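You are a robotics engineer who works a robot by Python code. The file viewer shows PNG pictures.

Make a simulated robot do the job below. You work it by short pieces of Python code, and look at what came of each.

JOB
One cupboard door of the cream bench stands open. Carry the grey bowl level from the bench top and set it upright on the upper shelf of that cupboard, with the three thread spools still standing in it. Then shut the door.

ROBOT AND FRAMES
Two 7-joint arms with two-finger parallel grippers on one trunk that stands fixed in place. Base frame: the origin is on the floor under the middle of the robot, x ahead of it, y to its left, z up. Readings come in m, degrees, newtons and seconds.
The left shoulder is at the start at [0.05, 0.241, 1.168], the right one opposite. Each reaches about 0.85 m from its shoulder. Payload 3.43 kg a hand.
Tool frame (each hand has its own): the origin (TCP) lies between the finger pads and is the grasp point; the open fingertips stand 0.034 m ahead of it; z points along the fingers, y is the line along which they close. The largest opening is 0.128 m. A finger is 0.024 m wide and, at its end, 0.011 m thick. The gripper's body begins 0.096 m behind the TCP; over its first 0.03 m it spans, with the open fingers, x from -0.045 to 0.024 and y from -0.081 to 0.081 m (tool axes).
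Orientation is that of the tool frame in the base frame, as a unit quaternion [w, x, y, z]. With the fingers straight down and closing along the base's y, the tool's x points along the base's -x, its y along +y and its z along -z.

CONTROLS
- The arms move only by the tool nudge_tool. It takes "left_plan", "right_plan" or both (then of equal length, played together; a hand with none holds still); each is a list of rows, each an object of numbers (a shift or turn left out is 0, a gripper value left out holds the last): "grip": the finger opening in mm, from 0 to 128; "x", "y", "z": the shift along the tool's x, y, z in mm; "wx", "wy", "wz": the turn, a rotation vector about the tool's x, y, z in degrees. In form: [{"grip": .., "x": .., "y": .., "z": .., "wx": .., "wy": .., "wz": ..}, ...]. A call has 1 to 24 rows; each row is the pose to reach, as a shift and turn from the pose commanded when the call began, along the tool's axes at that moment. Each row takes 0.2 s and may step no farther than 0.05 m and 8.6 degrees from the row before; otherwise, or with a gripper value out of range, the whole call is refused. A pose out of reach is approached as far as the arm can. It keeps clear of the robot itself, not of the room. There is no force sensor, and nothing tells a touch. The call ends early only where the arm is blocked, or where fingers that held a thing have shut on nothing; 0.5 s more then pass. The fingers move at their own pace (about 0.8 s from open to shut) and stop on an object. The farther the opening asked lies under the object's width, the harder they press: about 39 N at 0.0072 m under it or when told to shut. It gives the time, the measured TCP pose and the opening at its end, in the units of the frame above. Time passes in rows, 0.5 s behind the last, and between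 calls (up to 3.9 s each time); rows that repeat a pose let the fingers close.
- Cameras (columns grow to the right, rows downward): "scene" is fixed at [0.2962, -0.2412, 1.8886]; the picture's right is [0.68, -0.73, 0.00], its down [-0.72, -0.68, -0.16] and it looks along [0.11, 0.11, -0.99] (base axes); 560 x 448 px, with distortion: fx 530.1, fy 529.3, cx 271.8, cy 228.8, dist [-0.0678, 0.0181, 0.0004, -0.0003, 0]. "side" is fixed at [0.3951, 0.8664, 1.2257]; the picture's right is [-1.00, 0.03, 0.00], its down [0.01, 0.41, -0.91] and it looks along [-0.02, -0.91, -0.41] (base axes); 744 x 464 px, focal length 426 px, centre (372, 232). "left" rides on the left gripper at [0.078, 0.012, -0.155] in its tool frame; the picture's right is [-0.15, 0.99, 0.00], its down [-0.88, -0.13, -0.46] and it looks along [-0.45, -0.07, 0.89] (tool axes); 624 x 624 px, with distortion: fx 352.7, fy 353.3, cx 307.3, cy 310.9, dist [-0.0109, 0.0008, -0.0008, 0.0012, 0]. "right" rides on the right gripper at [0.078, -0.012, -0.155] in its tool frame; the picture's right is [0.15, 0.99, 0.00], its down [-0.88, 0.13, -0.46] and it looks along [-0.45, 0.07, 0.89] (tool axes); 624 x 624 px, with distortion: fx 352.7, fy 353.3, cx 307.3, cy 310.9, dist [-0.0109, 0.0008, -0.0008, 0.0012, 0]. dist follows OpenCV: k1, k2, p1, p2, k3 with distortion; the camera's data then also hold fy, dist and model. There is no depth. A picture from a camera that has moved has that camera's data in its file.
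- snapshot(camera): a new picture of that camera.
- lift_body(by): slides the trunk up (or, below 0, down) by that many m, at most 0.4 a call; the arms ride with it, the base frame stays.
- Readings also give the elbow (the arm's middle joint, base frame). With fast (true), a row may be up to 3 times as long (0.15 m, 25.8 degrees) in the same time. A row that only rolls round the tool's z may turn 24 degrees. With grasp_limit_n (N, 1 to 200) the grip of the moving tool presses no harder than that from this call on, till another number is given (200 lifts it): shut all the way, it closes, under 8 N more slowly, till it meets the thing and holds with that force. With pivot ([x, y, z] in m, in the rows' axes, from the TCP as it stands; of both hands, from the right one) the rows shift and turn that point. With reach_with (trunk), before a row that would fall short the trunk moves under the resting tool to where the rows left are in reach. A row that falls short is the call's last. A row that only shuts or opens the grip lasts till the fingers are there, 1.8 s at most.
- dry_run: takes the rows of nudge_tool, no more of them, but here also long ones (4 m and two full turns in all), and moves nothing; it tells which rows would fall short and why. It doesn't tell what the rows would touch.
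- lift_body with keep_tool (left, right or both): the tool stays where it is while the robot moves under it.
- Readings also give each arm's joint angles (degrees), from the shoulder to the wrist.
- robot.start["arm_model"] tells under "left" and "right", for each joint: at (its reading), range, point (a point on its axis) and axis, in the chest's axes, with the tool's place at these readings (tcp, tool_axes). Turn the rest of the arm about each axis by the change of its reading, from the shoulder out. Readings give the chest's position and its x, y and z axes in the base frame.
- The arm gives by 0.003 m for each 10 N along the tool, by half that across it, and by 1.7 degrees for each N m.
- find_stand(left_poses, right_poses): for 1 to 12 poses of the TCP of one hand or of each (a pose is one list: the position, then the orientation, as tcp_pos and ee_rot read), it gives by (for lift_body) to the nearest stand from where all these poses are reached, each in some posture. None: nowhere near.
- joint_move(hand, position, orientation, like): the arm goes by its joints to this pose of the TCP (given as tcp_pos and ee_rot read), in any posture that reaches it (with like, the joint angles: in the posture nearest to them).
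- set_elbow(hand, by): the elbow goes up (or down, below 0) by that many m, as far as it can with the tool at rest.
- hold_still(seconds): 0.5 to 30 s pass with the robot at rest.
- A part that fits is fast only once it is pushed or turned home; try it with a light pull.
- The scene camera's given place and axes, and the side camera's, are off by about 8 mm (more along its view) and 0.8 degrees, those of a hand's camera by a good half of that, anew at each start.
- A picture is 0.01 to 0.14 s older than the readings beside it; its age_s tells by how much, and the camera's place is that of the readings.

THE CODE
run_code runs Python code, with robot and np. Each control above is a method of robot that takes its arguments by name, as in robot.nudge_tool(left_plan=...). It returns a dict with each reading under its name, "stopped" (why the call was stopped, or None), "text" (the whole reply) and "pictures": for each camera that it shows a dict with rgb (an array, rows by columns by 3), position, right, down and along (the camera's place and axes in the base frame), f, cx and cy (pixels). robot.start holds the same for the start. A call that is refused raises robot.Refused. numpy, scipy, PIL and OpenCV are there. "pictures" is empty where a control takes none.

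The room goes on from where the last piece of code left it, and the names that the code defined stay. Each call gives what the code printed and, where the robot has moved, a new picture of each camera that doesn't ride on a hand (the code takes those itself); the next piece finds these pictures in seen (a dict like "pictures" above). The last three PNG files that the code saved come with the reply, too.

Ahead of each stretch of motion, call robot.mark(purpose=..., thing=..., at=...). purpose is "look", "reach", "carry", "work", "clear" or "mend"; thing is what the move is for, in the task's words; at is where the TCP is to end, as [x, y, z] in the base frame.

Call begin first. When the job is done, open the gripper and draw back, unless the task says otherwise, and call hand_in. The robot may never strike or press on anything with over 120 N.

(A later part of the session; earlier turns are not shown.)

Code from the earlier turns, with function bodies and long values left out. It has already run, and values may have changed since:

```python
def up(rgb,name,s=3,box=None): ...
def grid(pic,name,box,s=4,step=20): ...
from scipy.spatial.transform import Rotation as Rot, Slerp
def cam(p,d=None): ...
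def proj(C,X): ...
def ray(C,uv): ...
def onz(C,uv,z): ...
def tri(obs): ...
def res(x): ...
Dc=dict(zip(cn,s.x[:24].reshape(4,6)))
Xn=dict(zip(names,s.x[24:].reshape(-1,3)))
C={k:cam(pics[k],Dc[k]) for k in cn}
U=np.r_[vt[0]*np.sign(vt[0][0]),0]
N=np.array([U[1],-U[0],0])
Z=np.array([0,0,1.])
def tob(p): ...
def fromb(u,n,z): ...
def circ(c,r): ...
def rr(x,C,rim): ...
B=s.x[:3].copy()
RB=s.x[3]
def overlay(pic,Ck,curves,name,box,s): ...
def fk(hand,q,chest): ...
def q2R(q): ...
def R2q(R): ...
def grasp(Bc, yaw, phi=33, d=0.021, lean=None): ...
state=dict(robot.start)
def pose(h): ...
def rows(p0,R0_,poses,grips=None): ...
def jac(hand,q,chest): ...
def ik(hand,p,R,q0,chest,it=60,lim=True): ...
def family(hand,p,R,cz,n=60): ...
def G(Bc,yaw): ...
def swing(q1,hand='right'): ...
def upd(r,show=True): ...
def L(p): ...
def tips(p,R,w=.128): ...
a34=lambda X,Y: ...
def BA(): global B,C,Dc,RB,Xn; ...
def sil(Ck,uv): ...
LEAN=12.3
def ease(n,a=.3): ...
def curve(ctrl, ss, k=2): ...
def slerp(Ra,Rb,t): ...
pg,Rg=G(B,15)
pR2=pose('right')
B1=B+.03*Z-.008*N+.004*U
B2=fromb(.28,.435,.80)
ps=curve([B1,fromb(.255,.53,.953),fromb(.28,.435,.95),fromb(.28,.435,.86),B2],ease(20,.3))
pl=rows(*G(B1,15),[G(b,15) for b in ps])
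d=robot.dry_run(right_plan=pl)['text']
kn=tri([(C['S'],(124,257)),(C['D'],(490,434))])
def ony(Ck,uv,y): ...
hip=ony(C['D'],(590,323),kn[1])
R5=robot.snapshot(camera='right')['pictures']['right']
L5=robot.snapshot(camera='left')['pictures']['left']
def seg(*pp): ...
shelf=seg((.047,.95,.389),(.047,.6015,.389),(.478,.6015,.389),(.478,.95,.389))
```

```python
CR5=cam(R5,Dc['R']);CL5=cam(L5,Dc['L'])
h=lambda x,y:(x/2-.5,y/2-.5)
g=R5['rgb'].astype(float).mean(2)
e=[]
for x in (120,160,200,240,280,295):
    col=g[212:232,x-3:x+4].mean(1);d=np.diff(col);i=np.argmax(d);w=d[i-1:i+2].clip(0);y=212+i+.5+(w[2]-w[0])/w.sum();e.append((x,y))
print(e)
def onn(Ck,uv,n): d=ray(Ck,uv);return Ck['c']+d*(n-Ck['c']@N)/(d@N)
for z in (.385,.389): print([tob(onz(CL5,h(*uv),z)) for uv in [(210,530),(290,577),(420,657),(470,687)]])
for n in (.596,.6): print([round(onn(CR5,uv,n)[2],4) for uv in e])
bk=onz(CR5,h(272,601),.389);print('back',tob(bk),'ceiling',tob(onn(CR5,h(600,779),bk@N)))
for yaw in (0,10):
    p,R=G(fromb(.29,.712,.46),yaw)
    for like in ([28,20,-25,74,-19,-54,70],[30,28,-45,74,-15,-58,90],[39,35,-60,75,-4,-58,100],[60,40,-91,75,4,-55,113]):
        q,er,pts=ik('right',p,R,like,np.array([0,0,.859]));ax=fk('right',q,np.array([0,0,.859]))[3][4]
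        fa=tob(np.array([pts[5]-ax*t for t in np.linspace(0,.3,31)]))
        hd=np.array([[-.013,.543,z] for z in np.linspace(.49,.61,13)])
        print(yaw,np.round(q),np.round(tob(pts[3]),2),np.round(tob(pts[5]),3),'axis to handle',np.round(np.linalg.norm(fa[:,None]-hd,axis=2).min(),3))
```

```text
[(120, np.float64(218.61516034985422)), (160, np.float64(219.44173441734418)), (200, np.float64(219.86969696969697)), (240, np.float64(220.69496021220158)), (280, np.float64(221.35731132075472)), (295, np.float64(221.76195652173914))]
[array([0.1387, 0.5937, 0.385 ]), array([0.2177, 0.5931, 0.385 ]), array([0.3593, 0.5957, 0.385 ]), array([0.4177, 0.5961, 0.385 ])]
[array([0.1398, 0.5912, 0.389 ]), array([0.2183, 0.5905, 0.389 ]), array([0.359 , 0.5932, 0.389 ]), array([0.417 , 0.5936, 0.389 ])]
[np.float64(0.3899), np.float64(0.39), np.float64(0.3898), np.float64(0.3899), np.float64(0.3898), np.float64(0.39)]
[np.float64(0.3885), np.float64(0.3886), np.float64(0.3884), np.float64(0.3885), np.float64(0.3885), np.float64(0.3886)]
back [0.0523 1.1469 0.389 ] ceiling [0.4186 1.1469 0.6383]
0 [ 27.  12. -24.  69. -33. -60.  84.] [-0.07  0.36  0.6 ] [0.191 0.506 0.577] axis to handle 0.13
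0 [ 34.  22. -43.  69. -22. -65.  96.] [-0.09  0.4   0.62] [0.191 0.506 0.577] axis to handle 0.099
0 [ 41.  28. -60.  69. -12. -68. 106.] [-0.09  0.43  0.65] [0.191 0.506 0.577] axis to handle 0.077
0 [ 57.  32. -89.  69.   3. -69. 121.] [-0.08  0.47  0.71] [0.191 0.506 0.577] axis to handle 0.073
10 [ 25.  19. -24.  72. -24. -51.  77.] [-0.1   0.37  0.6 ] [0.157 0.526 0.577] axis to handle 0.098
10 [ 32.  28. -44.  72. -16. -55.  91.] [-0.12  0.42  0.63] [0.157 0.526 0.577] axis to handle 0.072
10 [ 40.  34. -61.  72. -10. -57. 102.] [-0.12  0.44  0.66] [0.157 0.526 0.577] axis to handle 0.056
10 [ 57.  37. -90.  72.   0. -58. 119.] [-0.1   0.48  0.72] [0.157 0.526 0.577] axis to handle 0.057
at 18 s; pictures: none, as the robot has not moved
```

```python
B3=B2-.31*Z;Bt=fromb(.285,.712,.4478)
ss=ease(22,.42)
ct=[np.r_[B3,15],np.r_[fromb(.285,.58,.478),4],np.r_[fromb(.285,.712,.472),0],np.r_[Bt,0]]
ps=curve(ct,ss)
print(np.c_[tob(ps[:,:3]),ps[:,3]])
pl=rows(*G(B3,15),[G(b[:3],b[3]) for b in ps[:-1]][:-1]+[G(Bt,0)])
d=robot.dry_run(right_plan=pl)['text'];print(d)
if d.startswith('every'):
    robot.mark(purpose='carry',thing='grey bowl',at=L(G(Bt,0)[0]))
    r=upd(robot.nudge_tool(right_plan=pl))
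    print(tob(np.array(state['right_elbow'])),G(Bt,0)[0],R2q(G(Bt,0)[1]))
    R6=robot.snapshot(camera='right')['pictures']['right'];pR6=pose('right')
    L6=robot.snapshot(camera='left')['pictures']['left']
    overlay(R6,cam(R6,Dc['R']),[shelf[:40]],'a.png',(0,0,624,624),2)
    overlay(L6,cam(L6,Dc['L']),[shelf],'b.png',(0,100,400,500),3)
```

```text
[[ 0.28    0.4352  0.49   14.9834]
 [ 0.2801  0.4367  0.4899 14.8703]
 [ 0.2802  0.4406  0.4895 14.5767]
 [ 0.2804  0.4477  0.489  14.0413]
 [ 0.2808  0.4586  0.4881 13.2342]
 [ 0.2813  0.4731  0.4869 12.162 ]
 [ 0.2818  0.4911  0.4855 10.868 ]
 [ 0.2825  0.5117  0.4839  9.4265]
 [ 0.2831  0.5339  0.4822  7.9332]
 [ 0.2837  0.5564  0.4805  6.4855]
 [ 0.2842  0.579   0.4789  5.1288]
 [ 0.2846  0.6016  0.4775  3.89  ]
 [ 0.2849  0.6242  0.4761  2.813 ]
 [ 0.285   0.6464  0.475   1.9889]
 [ 0.285   0.6669  0.4733  1.3653]
 [ 0.285   0.6847  0.4702  0.8282]
 [ 0.285   0.6984  0.4654  0.4106]
 [ 0.285   0.7073  0.4592  0.1427]
 [ 0.285   0.7111  0.4533  0.0282]
 [ 0.285   0.7119  0.4495  0.0025]
 [ 0.285   0.712   0.448   0.    ]
 [ 0.285   0.712   0.4478  0.    ]]
every row is in reach
None
time_s: 22.8
left_tcp_pos: [0.4357, 0.062, 0.8396]
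left_ee_rot: [-0.001, -0.002, 1.0, 0.0]
left_gripper_width: 0.1281
left_joint angles: [115.1, 19.4, -84.2, 84.8, -66.9, 105.5, -110.1]
left_elbow: [0.3204, 0.324, 0.9869]
right_tcp_pos: [0.6517, -0.3487, 0.4458]
right_ee_rot: [0.487, 0.381, 0.78, -0.097]
right_gripper_width: 0.0085
right_joint angles: [35.7, 24.8, -49.9, 67.8, -18.3, -64.9, 101.7]
right_elbow: [0.2288, -0.3567, 0.6332]
right joints allow a turn about the tool's z of: [110.0, -320.0]
trunk travel left (down, up): [-0.03, 0.371]
chest position: [-0.0003, 0.0008, 0.8588]
chest axes: [[1.0, 0.0, 0.0004], [0.0, 1.0, -0.0001], [-0.0004, 0.0001, 1.0]]
[-0.0919  0.4137  0.6332] [ 0.6518 -0.3485  0.4461] [0.4881806716280051, 0.378527588362261, 0.7799517297415999, -0.10035833782285725]
at 23 s; pictures: scene, side, a.png, b.png
```

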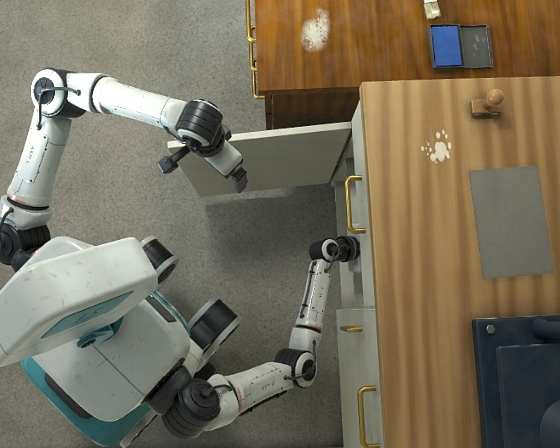

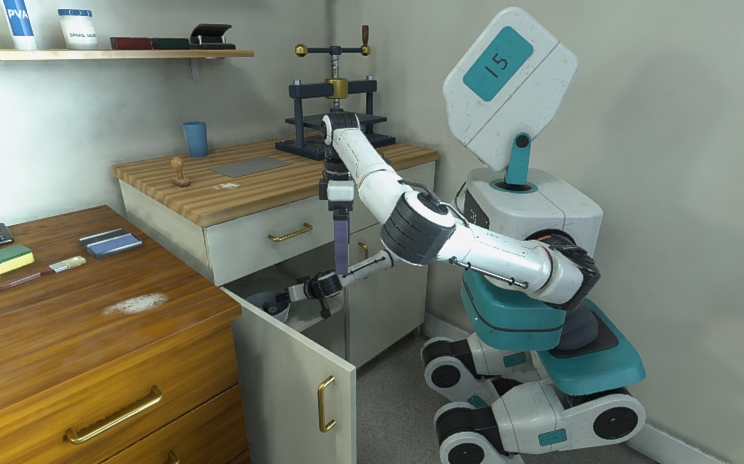

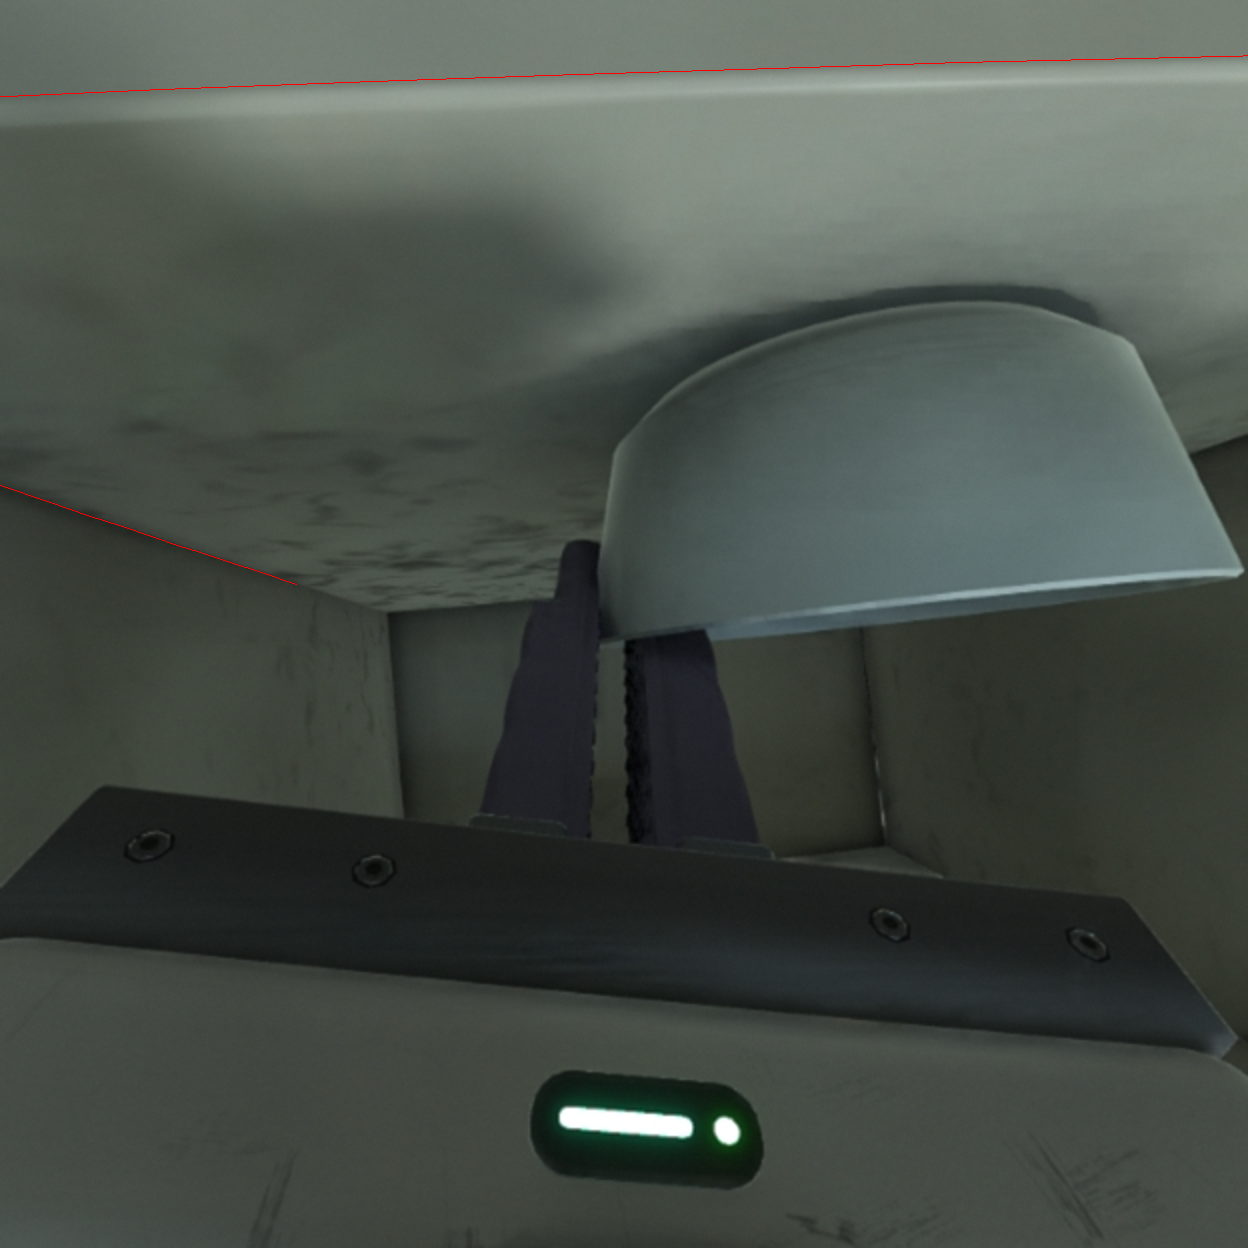

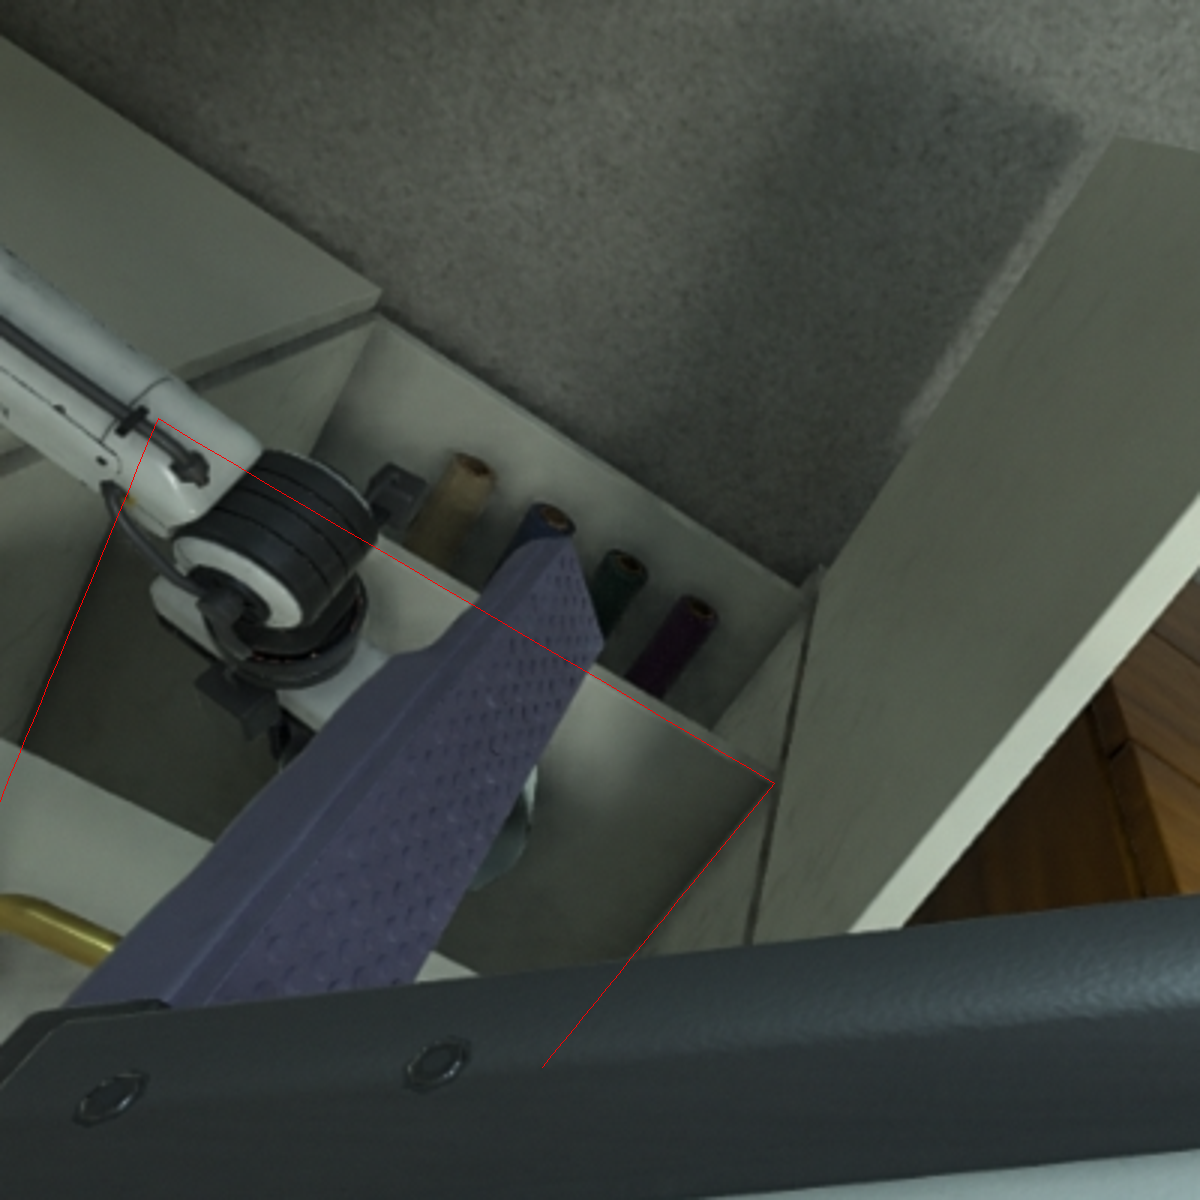

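```python
S6=seen['scene'];D6=seen['side']
kn=ony(C['D'],(467,458),.181);print('knee',kn,ony(C['D'],(446,376),-.085))
H=fromb(.485,.585,0);print('hinge',H)
for y in (-.18,-.085,.085,.18): print(y,np.hypot(kn[0]+.06-H[0],y-H[1]))
aa=np.radians(np.linspace(0,90,60))
sw=lambda z:np.array([H+.458*(-U*np.cos(a)-N*np.sin(a))+z*Z for a in aa])
overlay(S6,C['S'],[sw(kn[2]),sw(.09),sw(.655)],'a.png',(60,100,400,448),3.5)
overlay(L6,cam(L6,Dc['L']),[sw(kn[2]),sw(.09)],'b.png',(0,0,624,450),2)
pt,Rt=G(Bt,0);chl=np.array([0,0,.859])
q=np.array(state['right_joint angles'])
Rpark=grasp(B,-5,48,lean=5)[1]
upw=Z*np.cos(np.radians(LEAN))-U*np.sin(np.radians(LEAN))
ppark=fromb(-.06,.455,.41)
ct=[np.r_[pt,0],np.r_[pt+.04*upw-.012*N,0],np.r_[pt+.05*upw-.07*N,0],np.r_[fromb(.18,.47,.49),.2],np.r_[fromb(.07,.455,.45),.7],np.r_[ppark,1]]
ps=curve(ct,ease(20,.35))
for x in ps:
    q,e,pts=ik('right',x[:3],slerp(Rt,Rpark,x[3]),q,chl);print(np.round(tob(x[:3]),3),np.round(q),round(e,3),'el',np.round(tob(pts[3]),2),'wr',np.round(pts[5],2),np.round(tob(pts[5]),2))
```

```text
knee [0.1455 0.181  0.341 ] [ 0.1469 -0.085   0.3432]
hinge [ 0.7568 -0.0681  0.    ]
-0.18 0.5625783590274535
-0.085 0.5515895732612498
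0.085 0.5721817017693264
0.18 0.604564758420591
[0.212 0.708 0.447] [ 36.  25. -50.  68. -19. -65. 102.] 0.0 el [-0.09  0.41  0.63] wr [ 0.49 -0.22  0.57] [0.19 0.51 0.57]
[0.211 0.707 0.451] [ 36.  25. -50.  69. -18. -66. 101.] 0.0 el [-0.09  0.41  0.63] wr [ 0.49 -0.22  0.57] [0.18 0.5  0.57]
[0.209 0.702 0.461] [ 35.  26. -50.  72. -18. -68. 100.] 0.0 el [-0.1   0.42  0.63] wr [ 0.48 -0.22  0.58] [0.18 0.5  0.58]
[0.205 0.692 0.476] [ 34.  28. -49.  78. -17. -72.  99.] 0.0 el [-0.11  0.42  0.63] wr [ 0.47 -0.22  0.6 ] [0.18 0.49 0.6 ]
[0.202 0.669 0.49 ] [ 33.  29. -49.  85. -17. -77.  98.] 0.0 el [-0.12  0.42  0.63] wr [ 0.46 -0.2   0.61] [0.18 0.47 0.61]
[0.2   0.635 0.493] [ 30.  29. -50.  91. -18. -82.  99.] 0.0 el [-0.13  0.41  0.62] wr [ 0.43 -0.18  0.61] [0.17 0.43 0.61]
[0.196 0.598 0.493] [ 28.  28. -51.  96. -20. -88.  99.] 0.0 el [-0.13  0.4   0.62] wr [ 0.4  -0.16  0.62] [0.17 0.4  0.62]
[0.191 0.56  0.493] [ 25.  27. -53. 101. -22. -93. 100.] 0.0 el [-0.13  0.39  0.61] wr [ 0.37 -0.14  0.62] [0.17 0.36 0.62]
[0.184 0.522 0.491] [ 23.  25. -55. 106. -25. -98. 100.] 0.0 el [-0.13  0.37  0.6 ] wr [ 0.34 -0.11  0.62] [0.16 0.33 0.62]
[0.168 0.488 0.485] [  19.   25.  -57.  110.  -26. -102.  101.] 0.0 el [-0.14  0.36  0.59] wr [ 0.31 -0.1   0.62] [0.15 0.29 0.62]
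[0.139 0.466 0.475] [  15.   27.  -57.  115.  -26. -104.  102.] 0.0 el [-0.17  0.36  0.59] wr [ 0.28 -0.11  0.62] [0.12 0.28 0.62]
[0.104 0.46  0.462] [  11.   32.  -56.  120.  -24. -104.  104.] 0.0 el [-0.2   0.36  0.59] wr [ 0.26 -0.13  0.61] [0.09 0.28 0.61]
[0.068 0.458 0.45 ] [   6.   38.  -55.  123.  -22. -102.  106.] 0.0 el [-0.23  0.36  0.61] wr [ 0.24 -0.16  0.61] [0.06 0.28 0.61]
[0.032 0.456 0.439] [  1.  43. -53. 126. -20. -99. 109.] 0.0 el [-0.27  0.36  0.62] wr [ 0.22 -0.18  0.6 ] [0.02 0.29 0.6 ]
[-0.001  0.455  0.428] [ -3.  49. -52. 128. -19. -96. 113.] 0.0 el [-0.29  0.36  0.64] wr [ 0.2  -0.21  0.6 ] [-0.01  0.29  0.6 ]
[-0.027  0.455  0.42 ] [ -7.  53. -51. 129. -18. -93. 116.] 0.0 el [-0.31  0.37  0.66] wr [ 0.19 -0.23  0.59] [-0.03  0.29  0.59]
[-0.045  0.455  0.415] [ -9.  56. -51. 129. -17. -91. 118.] 0.0 el [-0.33  0.37  0.68] wr [ 0.18 -0.24  0.59] [-0.05  0.29  0.59]
[-0.055  0.455  0.411] [-11.  58. -51. 129. -17. -89. 120.] 0.0 el [-0.33  0.37  0.68] wr [ 0.17 -0.25  0.59] [-0.06  0.3   0.59]
[-0.059  0.455  0.41 ] [-11.  59. -51. 129. -17. -89. 120.] 0.0 el [-0.33  0.37  0.69] wr [ 0.17 -0.25  0.58] [-0.06  0.3   0.58]
[-0.06   0.455  0.41 ] [-11.  59. -51. 129. -17. -89. 121.] 0.0 el [-0.33  0.37  0.69] wr [ 0.17 -0.25  0.58] [-0.06  0.3   0.58]
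at 23 s; pictures: a.png, b.png
```

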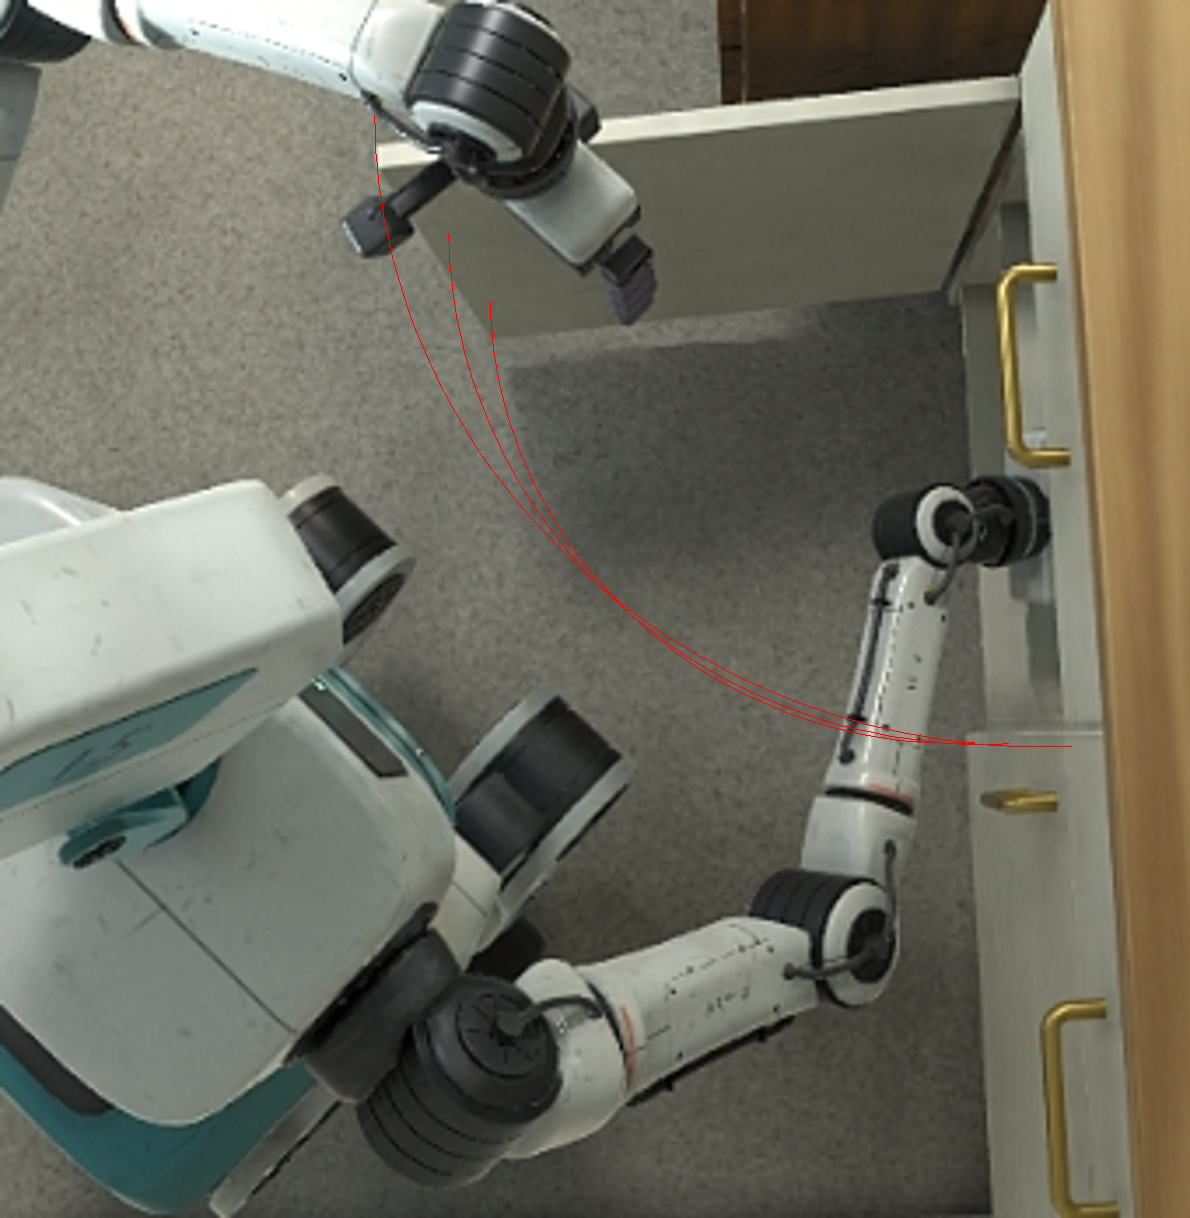

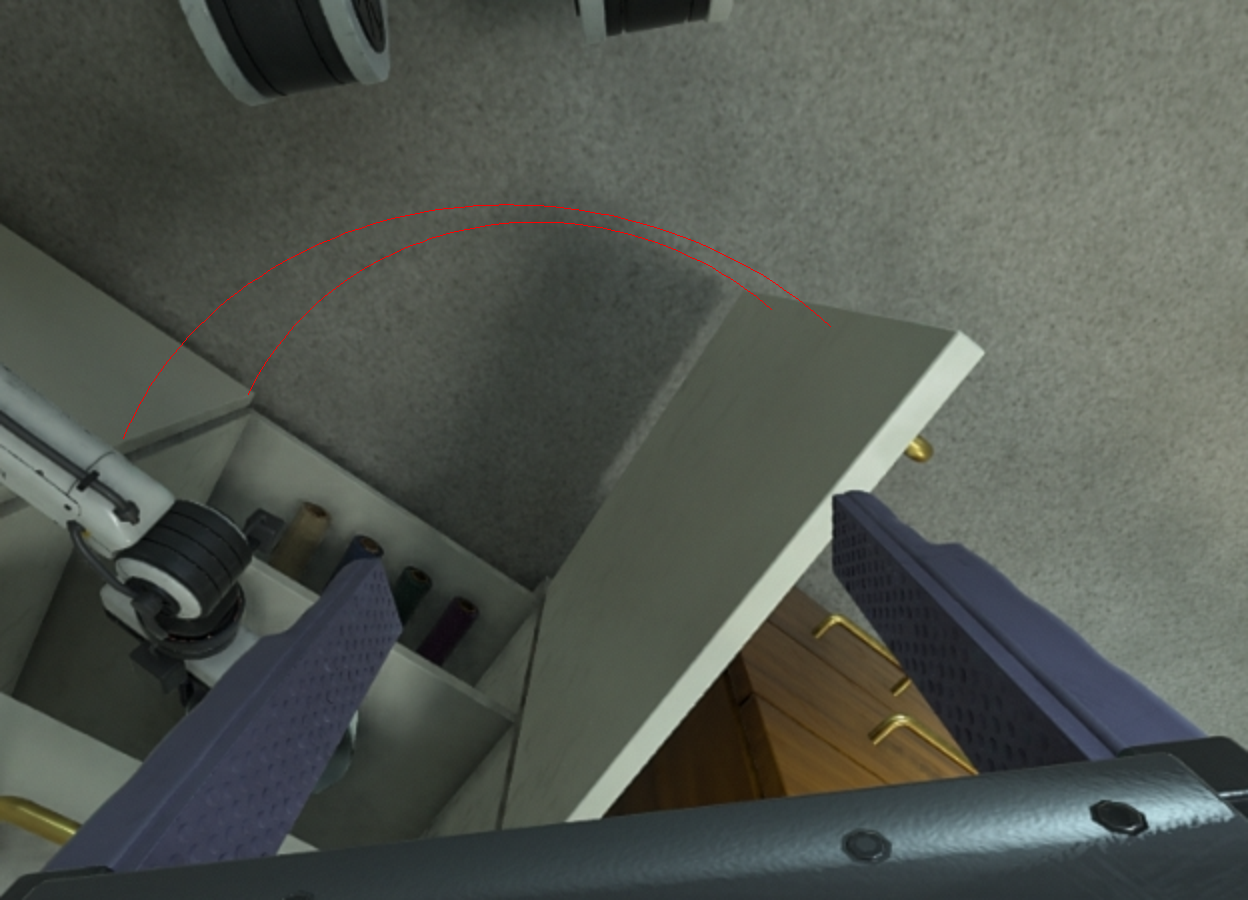

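```python
print('chest corner',tob(tri([(C['S'],(257.5,90)),(C['D'],(240.5,304)),(C['L'],(362,302))])),'its handle',tob(onz(C['S'],(252,94),.62)))
H=fromb(.492,.580,0);TH0=86.3;RP=.31;ZP=.60
def door(th):
    a=np.radians(th);return -U*np.cos(a)-N*np.sin(a), U*np.sin(a)-N*np.cos(a)   # along, outward normal
pl0,Rl0=pose('left')
def heading(yaw,phi):
    y=np.radians(yaw);p=np.radians(phi);f=np.cos(y)*N+np.sin(y)*U;tz=f*np.cos(p)-Z*np.sin(p);ty=np.cross(Z,f);return np.c_[np.cross(ty,tz),ty,tz]
def tilt_to(R,z):
    ax=np.cross(R[:,2],z);return Rot.from_rotvec(ax/np.linalg.norm(ax)*np.arccos(R[:,2]@z)).as_matrix()@R
Ra=tilt_to(heading(25,90),heading(-45,58)[:,2]);Rb=heading(0,35)
TIP=np.array([[sx*.012,sy*.009,.034] for sx in(-1,1) for sy in(-1,1)])
def push(th,gap=0):
    R=slerp(Ra,Rb,1-th/TH0);al,no=door(th)
    c=H+RP*al+ZP*Z;p=c-.034*R[:,2]
    m=((p+TIP@R.T-c)@no).min();return p+(gap-m)*no,R
BODY=np.array([[x,y,z] for x in(-.045,.024) for y in(-.081,.081) for z in(-.096,-.15)]+[[x,y,-.155] for x in (.055,.105) for y in(-.012,.036)]+[[x,y,-.05] for x in(-.012,.012) for y in(-.017,.017)])
ct=[np.r_[pl0,0],np.r_[fromb(.46,.26,.79),.45],np.r_[push(TH0,.045)[0]+.1*Z,.85],np.r_[push(TH0,.02)[0],1]]
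lposes=[(x[:3],slerp(Rl0,Ra,x[3])) for x in curve(ct,ease(14,.4))]
q=np.array(state['left_joint angles'])
for (p,R),t in [(x,TH0) for x in lposes]+[(push(t),t) for t in np.linspace(TH0,0,12)]:
    q,e,pts=ik('left',p,R,q,chl);al,no=door(t);Bp=p+BODY@R.T;Tp=p+TIP@R.T
    dd=lambda X:np.hypot(np.maximum(0,np.maximum((X-H)@no,-.017-(X-H)@no)),np.maximum(0,X[:,2]-.657)).min()
    print(round(t),np.round(tob(p),3),np.round(q),round(e,3),'el',np.round(tob(pts[3]),2),'wr',np.round(tob(pts[5]),2),'body',round(dd(Bp),3),'tip',round(dd(Tp),3),'nmax',round((Bp@N).max(),2))
print(robot.dry_run(left_plan=rows(pl0,Rl0,lposes[3::3]+[push(t) for t in np.linspace(TH0,0,12)]))['text'])
im=D6['rgb'].astype(float);up((255*(im/255)**.6).astype(np.uint8),'a.png',10,(230,270,330,340))
```

```text
chest corner [0.5483 0.3572 0.74  ] its handle [0.5902 0.3398 0.62  ]
86 [0.352 0.265 0.839] [ 115.   20.  -84.   85.  -67.  105. -110.] 0.0 el [ 0.46 -0.    0.99] wr [0.35 0.27 1.08] body 0.246 tip 0.172 nmax 0.35
86 [0.358 0.265 0.837] [ 114.   21.  -84.   85.  -67.  105. -111.] 0.0 el [ 0.46 -0.01  0.98] wr [0.36 0.26 1.07] body 0.241 tip 0.167 nmax 0.35
86 [0.372 0.264 0.83 ] [ 113.   23.  -84.   86.  -68.  103. -114.] 0.0 el [ 0.47 -0.02  0.98] wr [0.38 0.26 1.07] body 0.23 tip 0.155 nmax 0.35
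86 [0.395 0.263 0.819] [ 111.   27.  -83.   86.  -70.  101. -120.] 0.0 el [ 0.48 -0.03  0.96] wr [0.41 0.24 1.05] body 0.214 tip 0.136 nmax 0.34
86 [0.424 0.262 0.805] [ 108.   32.  -83.   86.  -71.   98. -127.] 0.0 el [ 0.49 -0.05  0.94] wr [0.45 0.23 1.04] body 0.194 tip 0.115 nmax 0.33
86 [0.457 0.26  0.787] [ 104.   36.  -82.   84.  -72.   95. -136.] 0.0 el [ 0.5  -0.07  0.92] wr [0.49 0.21 1.02] body 0.174 tip 0.095 nmax 0.32
86 [0.488 0.258 0.768] [ 100.   39.  -81.   81.  -72.   92. -146.] 0.0 el [ 0.51 -0.09  0.91] wr [0.54 0.2  0.99] body 0.157 tip 0.076 nmax 0.31
86 [0.515 0.256 0.744] [  95.   42.  -80.   77.  -71.   89. -156.] 0.0 el [ 0.51 -0.1   0.89] wr [0.58 0.19 0.96] body 0.142 tip 0.061 nmax 0.3
86 [0.526 0.255 0.709] [  90.   44.  -79.   76.  -70.   85. -163.] 0.0 el [ 0.52 -0.11  0.86] wr [0.6  0.18 0.92] body 0.115 tip 0.039 nmax 0.29
86 [0.525 0.255 0.676] [  86.   45.  -79.   76.  -70.   81. -167.] 0.0 el [ 0.52 -0.11  0.85] wr [0.61 0.17 0.88] body 0.087 tip 0.029 nmax 0.29
86 [0.522 0.256 0.651] [  83.   45.  -79.   77.  -70.   78. -170.] 0.0 el [ 0.52 -0.12  0.83] wr [0.61 0.17 0.85] body 0.067 tip 0.025 nmax 0.29
86 [0.519 0.256 0.636] [  81.   46.  -80.   77.  -70.   76. -171.] 0.0 el [ 0.51 -0.12  0.83] wr [0.61 0.17 0.84] body 0.056 tip 0.022 nmax 0.29
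86 [0.517 0.256 0.63 ] [  80.   46.  -80.   77.  -70.   76. -172.] 0.0 el [ 0.51 -0.12  0.82] wr [0.61 0.17 0.83] body 0.052 tip 0.02 nmax 0.29
86 [0.517 0.256 0.629] [  80.   46.  -80.   77.  -70.   76. -172.] 0.0 el [ 0.51 -0.12  0.82] wr [0.61 0.17 0.83] body 0.051 tip 0.02 nmax 0.29
86 [0.497 0.257 0.629] [  80.   46.  -80.   82.  -70.   74. -168.] 0.0 el [ 0.51 -0.12  0.82] wr [0.59 0.17 0.83] body 0.034 tip 0.0 nmax 0.29
78 [0.452 0.26  0.629] [  79.   49.  -81.   96.  -76.   67. -160.] 0.0 el [ 0.51 -0.14  0.82] wr [0.53 0.16 0.83] body 0.033 tip 0.0 nmax 0.28
71 [0.408 0.269 0.629] [  80.   49.  -83.  106.  -84.   61. -151.] 0.0 el [ 0.51 -0.14  0.82] wr [0.48 0.16 0.83] body 0.033 tip 0.0 nmax 0.28
63 [0.366 0.283 0.628] [  80.   46.  -85.  113.  -93.   57. -142.] 0.0 el [ 0.51 -0.12  0.82] wr [0.43 0.16 0.82] body 0.035 tip 0.0 nmax 0.29
55 [0.329 0.302 0.628] [  81.   42.  -87.  117. -104.   55. -132.] 0.0 el [ 0.51 -0.1   0.82] wr [0.38 0.17 0.82] body 0.041 tip 0.0 nmax 0.3
47 [0.295 0.325 0.627] [  81.   35.  -89.  118. -115.   55. -123.] 0.0 el [ 0.51 -0.06  0.82] wr [0.34 0.19 0.81] body 0.044 tip 0.0 nmax 0.32
39 [0.264 0.354 0.626] [  80.   27.  -90.  117. -124.   57. -116.] 0.0 el [ 0.49 -0.02  0.81] wr [0.3  0.2  0.81] body 0.047 tip 0.0 nmax 0.34
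31 [0.237 0.386 0.625] [  79.   20.  -91.  113. -132.   58. -113.] 0.0 el [0.47 0.01 0.8 ] wr [0.26 0.23 0.8 ] body 0.051 tip 0.0 nmax 0.36
24 [0.215 0.422 0.624] [  79.   12.  -92.  107. -138.   58. -111.] 0.0 el [0.45 0.05 0.8 ] wr [0.23 0.25 0.79] body 0.055 tip 0.0 nmax 0.4
16 [0.198 0.461 0.622] [  78.    5.  -93.   99. -143.   57. -112.] 0.0 el [0.43 0.08 0.79] wr [0.21 0.28 0.78] body 0.06 tip 0.0 nmax 0.43
8 [0.187 0.502 0.621] [  78.   -2.  -94.   90. -146.   54. -114.] 0.0 el [0.4  0.1  0.79] wr [0.19 0.32 0.77] body 0.065 tip 0.0 nmax 0.47
0 [0.182 0.545 0.62 ] [  77.   -8.  -95.   78. -149.   49. -116.] 0.0 el [0.37 0.12 0.79] wr [0.18 0.35 0.75] body 0.069 tip 0.0 nmax 0.51
left hand would fall short: row 14, 15, 16 (row 14: the arm would meet the other arm; short by 0.023 m and 2.0 degrees; another posture of the arm reaches the last pose; with reach_with the robot looks for a place from which the rows are in reach)
at 23 s; pictures: scene, side, a.png
```

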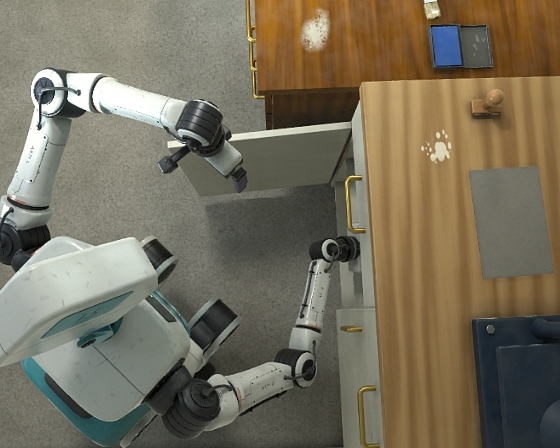

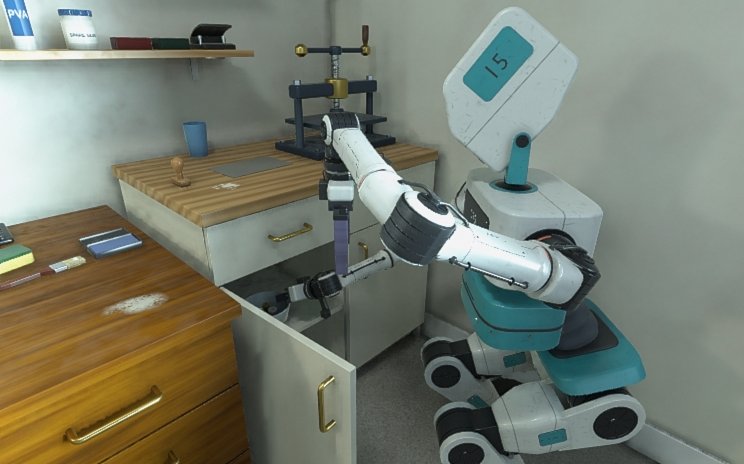

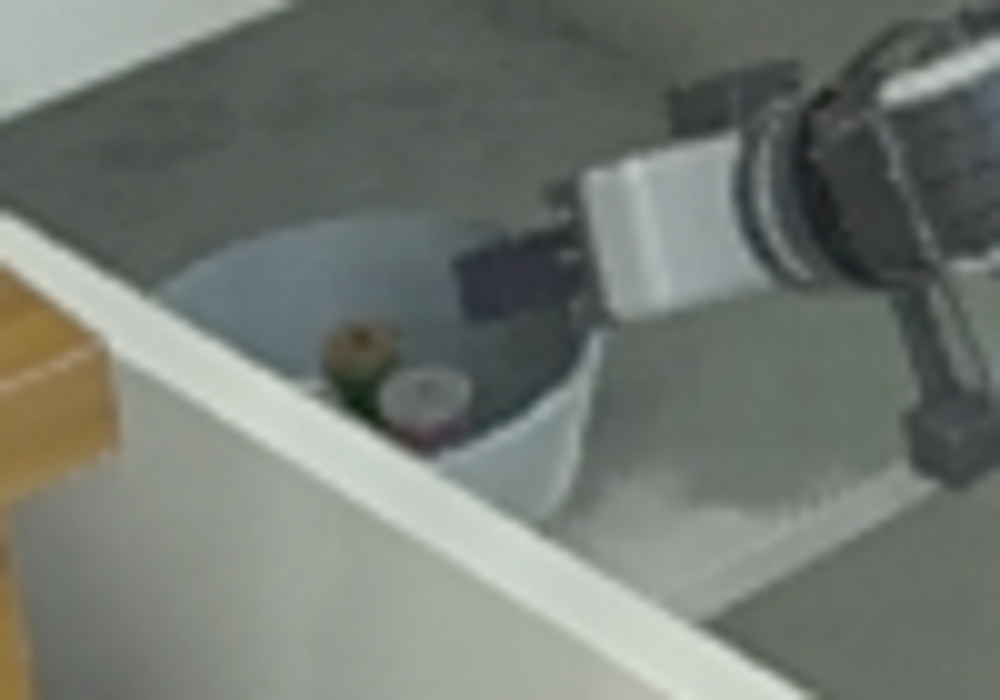

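```python
pout=pt+.055*upw-.06*N
ps=curve([pt,pt+.035*upw-.004*N,pt+.055*upw-.025*N,pout],ease(7,.4))
pl=rows(pt,Rt,[(pt,Rt)]+[(p,Rt) for p in ps],[30]*8)
robot.mark(purpose='clear',thing='grey bowl',at=L(pout))
r=upd(robot.nudge_tool(right_plan=pl))
R7=robot.snapshot(camera='right')['pictures']['right']
overlay(R7,cam(R7,Dc['R']),[circ(fromb(.285,.712,.45),RB)],'a.png',(0,0,624,624),2)
```

```text
None
time_s: 25.3
left_tcp_pos: [0.4359, 0.0619, 0.8395]
left_ee_rot: [-0.001, -0.002, 1.0, 0.0]
left_gripper_width: 0.1281
left_joint angles: [115.2, 19.4, -84.2, 84.7, -66.9, 105.5, -110.1]
left_elbow: [0.3204, 0.324, 0.9869]
right_tcp_pos: [0.6007, -0.3157, 0.4977]
right_ee_rot: [0.485, 0.379, 0.782, -0.099]
right_gripper_width: 0.0295
right_joint angles: [31.3, 29.4, -49.4, 90.1, -16.9, -81.1, 97.6]
right_elbow: [0.2056, -0.3805, 0.6279]
right joints allow a turn about the tool's z of: [100.0, -330.0]
trunk travel left (down, up): [-0.03, 0.371]
chest position: [-0.0001, 0.0007, 0.8585]
chest axes: [[1.0, 0.0, 0.0], [0.0, 1.0, 0.0], [0.0, 0.0, 1.0]]
at 25 s; pictures: scene, side, a.png
```

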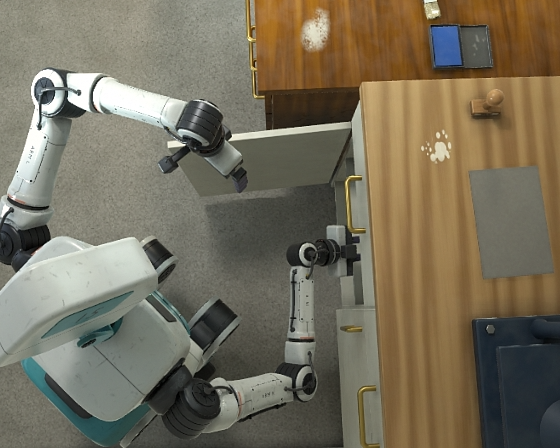

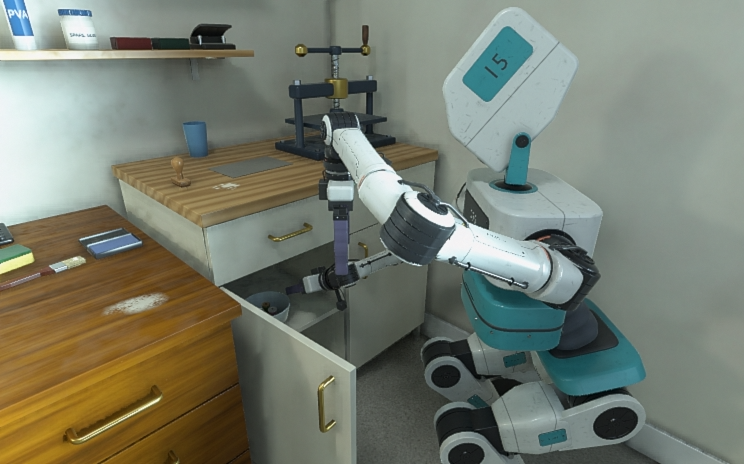

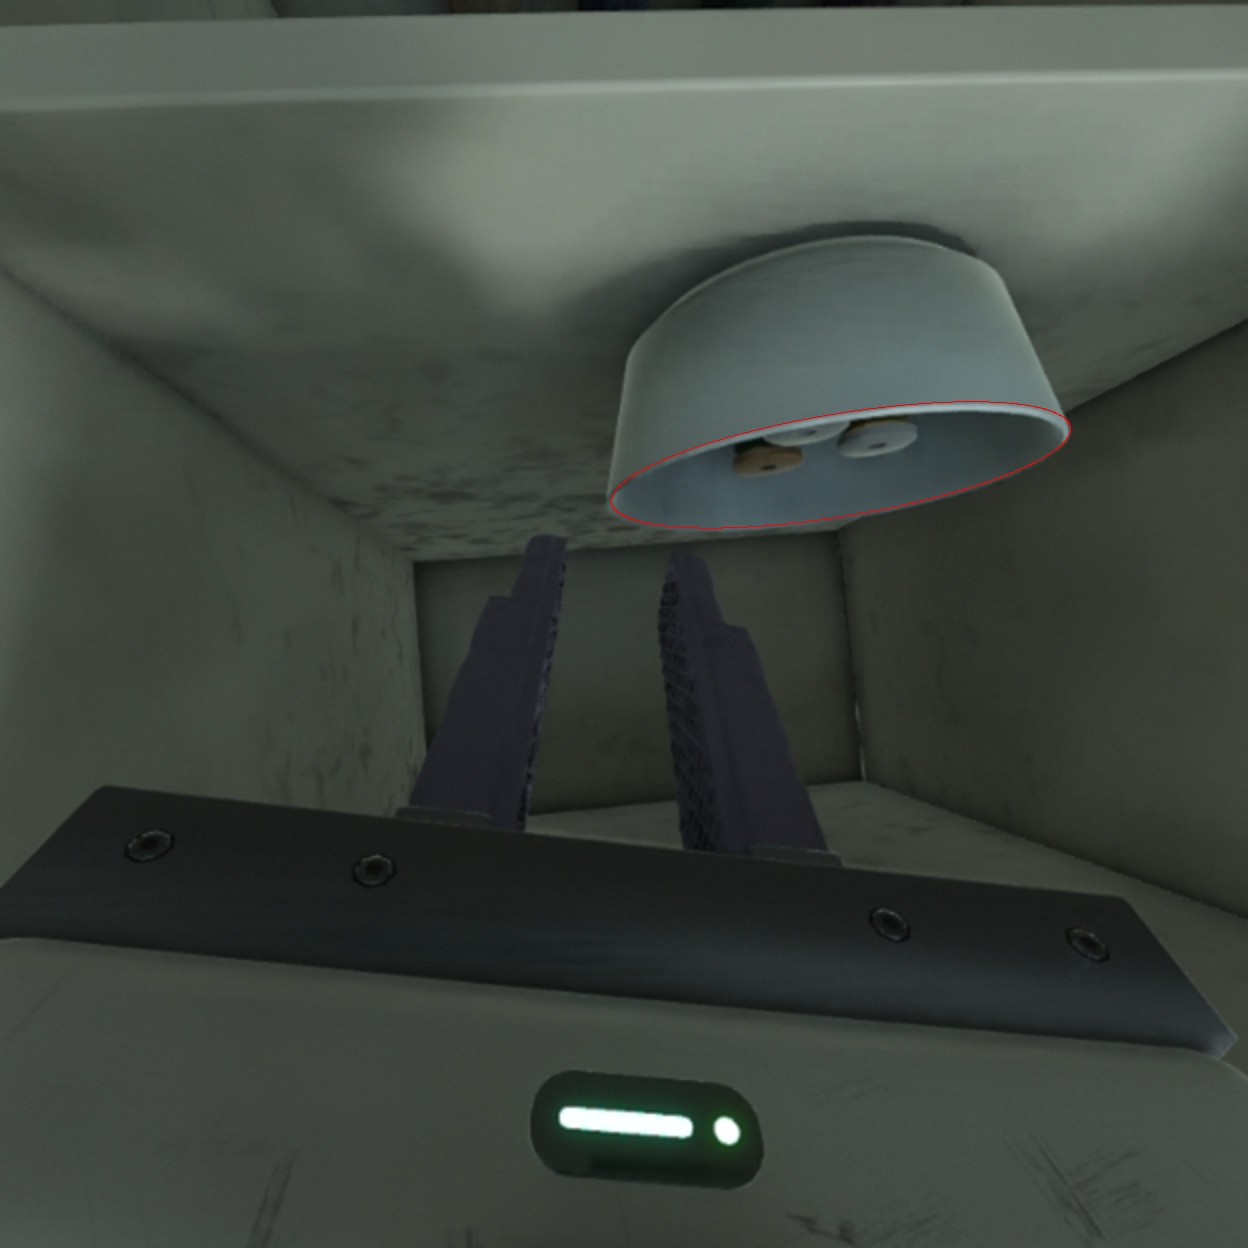

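```python
ppark=fromb(-.05,.455,.42)
ct=[np.r_[pout,0],np.r_[fromb(.195,.56,.497),.05],np.r_[fromb(.17,.465,.485),.3],np.r_[fromb(.06,.455,.45),.7],np.r_[ppark,1]]
rposes=[(x[:3],slerp(Rt,Rpark,x[3])) for x in curve(ct,ease(15,.3))]
pl=rows(pout,Rt,rposes)
d=robot.dry_run(right_plan=pl)['text'];print(d)
if d.startswith('every'):
    robot.mark(purpose='clear',thing='grey bowl',at=L(ppark))
    r=upd(robot.nudge_tool(right_plan=pl));print(tob(np.array(state['right_elbow'])))
    S8=robot.snapshot(camera='scene')['pictures']['scene']
    overlay(S8,C['S'],[sw(.5),sw(.655)],'a.png',(60,100,400,448),3.5)
ZP=.615
Ra=tilt_to(heading(40,90),heading(-40,58)[:,2])
pl0,Rl0=pose('left')
ct=[np.r_[pl0,0],np.r_[fromb(.46,.26,.79),.45],np.r_[push(TH0,.045)[0]+.09*Z,.85],np.r_[push(TH0,.02)[0],1]]
lposes=[(x[:3],slerp(Rl0,Ra,x[3])) for x in curve(ct,ease(13,.4))]
q=np.array(state['left_joint angles'])
for (p,R),t in [(x,TH0) for x in lposes]+[(push(t),t) for t in np.linspace(TH0,0,8)]:
    q,e,pts=ik('left',p,R,q,chl);al,no=door(t);Bp=p+BODY@R.T;Tp=p+TIP@R.T
    print(round(t),np.round(tob(p),3),np.round(q),round(e,3),'wr',np.round(tob(pts[5]),2),'body',round(dd(Bp),3),'tip',round(dd(Tp),3),'nmax',round((Bp@N).max(),2))
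print(robot.dry_run(left_plan=rows(pl0,Rl0,lposes[3::3]+[push(t) for t in np.linspace(TH0,0,12)]))['text'])
```

```text
right hand would fall short: row 11, 12, 13, 14, 15 (row 11: the arm would meet the robot's body; short by 0.008 m and 0.0 degrees; no clear posture reaches the last pose from here; it does with the tool turned by [11.0, 10.0, 1.0] degrees about the base axes; with reach_with the robot looks for a place from which the rows are in reach)
86 [0.352 0.266 0.839] [ 115.   20.  -84.   85.  -67.  105. -110.] 0.0 wr [0.35 0.27 1.08] body 0.246 tip 0.172 nmax 0.35
86 [0.359 0.265 0.836] [ 114.   21.  -84.   85.  -67.  105. -111.] 0.0 wr [0.36 0.26 1.07] body 0.24 tip 0.166 nmax 0.35
86 [0.375 0.264 0.828] [ 113.   24.  -84.   86.  -68.  103. -114.] 0.0 wr [0.38 0.25 1.06] body 0.228 tip 0.152 nmax 0.35
86 [0.401 0.263 0.816] [ 110.   28.  -84.   86.  -70.  100. -118.] 0.0 wr [0.42 0.24 1.05] body 0.209 tip 0.131 nmax 0.34
86 [0.433 0.261 0.8  ] [ 107.   33.  -83.   86.  -71.   97. -125.] 0.0 wr [0.46 0.23 1.03] body 0.189 tip 0.109 nmax 0.33
86 [0.467 0.259 0.783] [ 103.   37.  -82.   84.  -72.   94. -132.] 0.0 wr [0.51 0.21 1.01] body 0.169 tip 0.09 nmax 0.32
86 [0.499 0.257 0.763] [  99.   41.  -81.   80.  -71.   90. -140.] 0.0 wr [0.55 0.19 0.98] body 0.153 tip 0.073 nmax 0.31
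86 [0.522 0.255 0.734] [  94.   44.  -81.   78.  -70.   86. -147.] 0.0 wr [0.59 0.18 0.95] body 0.134 tip 0.056 nmax 0.3
86 [0.526 0.254 0.698] [  89.   46.  -80.   79.  -70.   81. -152.] 0.0 wr [0.6  0.17 0.91] body 0.106 tip 0.034 nmax 0.3
86 [0.523 0.254 0.67 ] [  86.   47.  -80.   80.  -70.   77. -154.] 0.0 wr [0.6  0.16 0.87] body 0.081 tip 0.026 nmax 0.29
86 [0.519 0.255 0.652] [  83.   48.  -81.   81.  -70.   74. -155.] 0.0 wr [0.6  0.16 0.85] body 0.065 tip 0.022 nmax 0.29
86 [0.517 0.255 0.645] [  82.   48.  -81.   81.  -70.   73. -155.] 0.0 wr [0.6  0.16 0.85] body 0.059 tip 0.02 nmax 0.29
86 [0.517 0.255 0.644] [  82.   48.  -81.   81.  -70.   73. -155.] 0.0 wr [0.6  0.16 0.84] body 0.058 tip 0.02 nmax 0.29
86 [0.497 0.256 0.644] [  82.   49.  -81.   86.  -71.   72. -152.] 0.0 wr [0.58 0.16 0.84] body 0.045 tip 0.0 nmax 0.29
74 [0.427 0.263 0.644] [  82.   51.  -83.  104.  -81.   62. -140.] 0.0 wr [0.49 0.15 0.84] body 0.043 tip 0.0 nmax 0.29
62 [0.36  0.285 0.643] [  84.   46.  -87.  116.  -96.   56. -126.] 0.0 wr [0.41 0.16 0.84] body 0.042 tip 0.0 nmax 0.3
49 [0.302 0.319 0.642] [  84.   36.  -90.  119. -113.   56. -113.] 0.0 wr [0.34 0.18 0.83] body 0.046 tip 0.0 nmax 0.32
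37 [0.254 0.363 0.641] [  84.   24.  -92.  117. -126.   58. -105.] 0.0 wr [0.28 0.21 0.82] body 0.054 tip 0.0 nmax 0.35
25 [0.217 0.417 0.639] [  83.   12.  -94.  109. -135.   59. -104.] 0.0 wr [0.23 0.25 0.8 ] body 0.059 tip 0.0 nmax 0.39
12 [0.192 0.478 0.637] [  83.    2.  -96.   96. -142.   56. -107.] 0.0 wr [0.2  0.3  0.79] body 0.065 tip 0.0 nmax 0.45
0 [0.182 0.545 0.635] [  82.   -8.  -98.   79. -146.   48. -113.] 0.0 wr [0.18 0.35 0.77] body 0.071 tip 0.0 nmax 0.51
left hand would fall short: row 12, 13, 14, 15, 16 (row 12: the arm would meet the other arm; short by 0.017 m and 2.0 degrees; another posture of the arm reaches the last pose; with reach_with the robot looks for a place from which the rows are in reach)
at 25 s; pictures: scene, side
```

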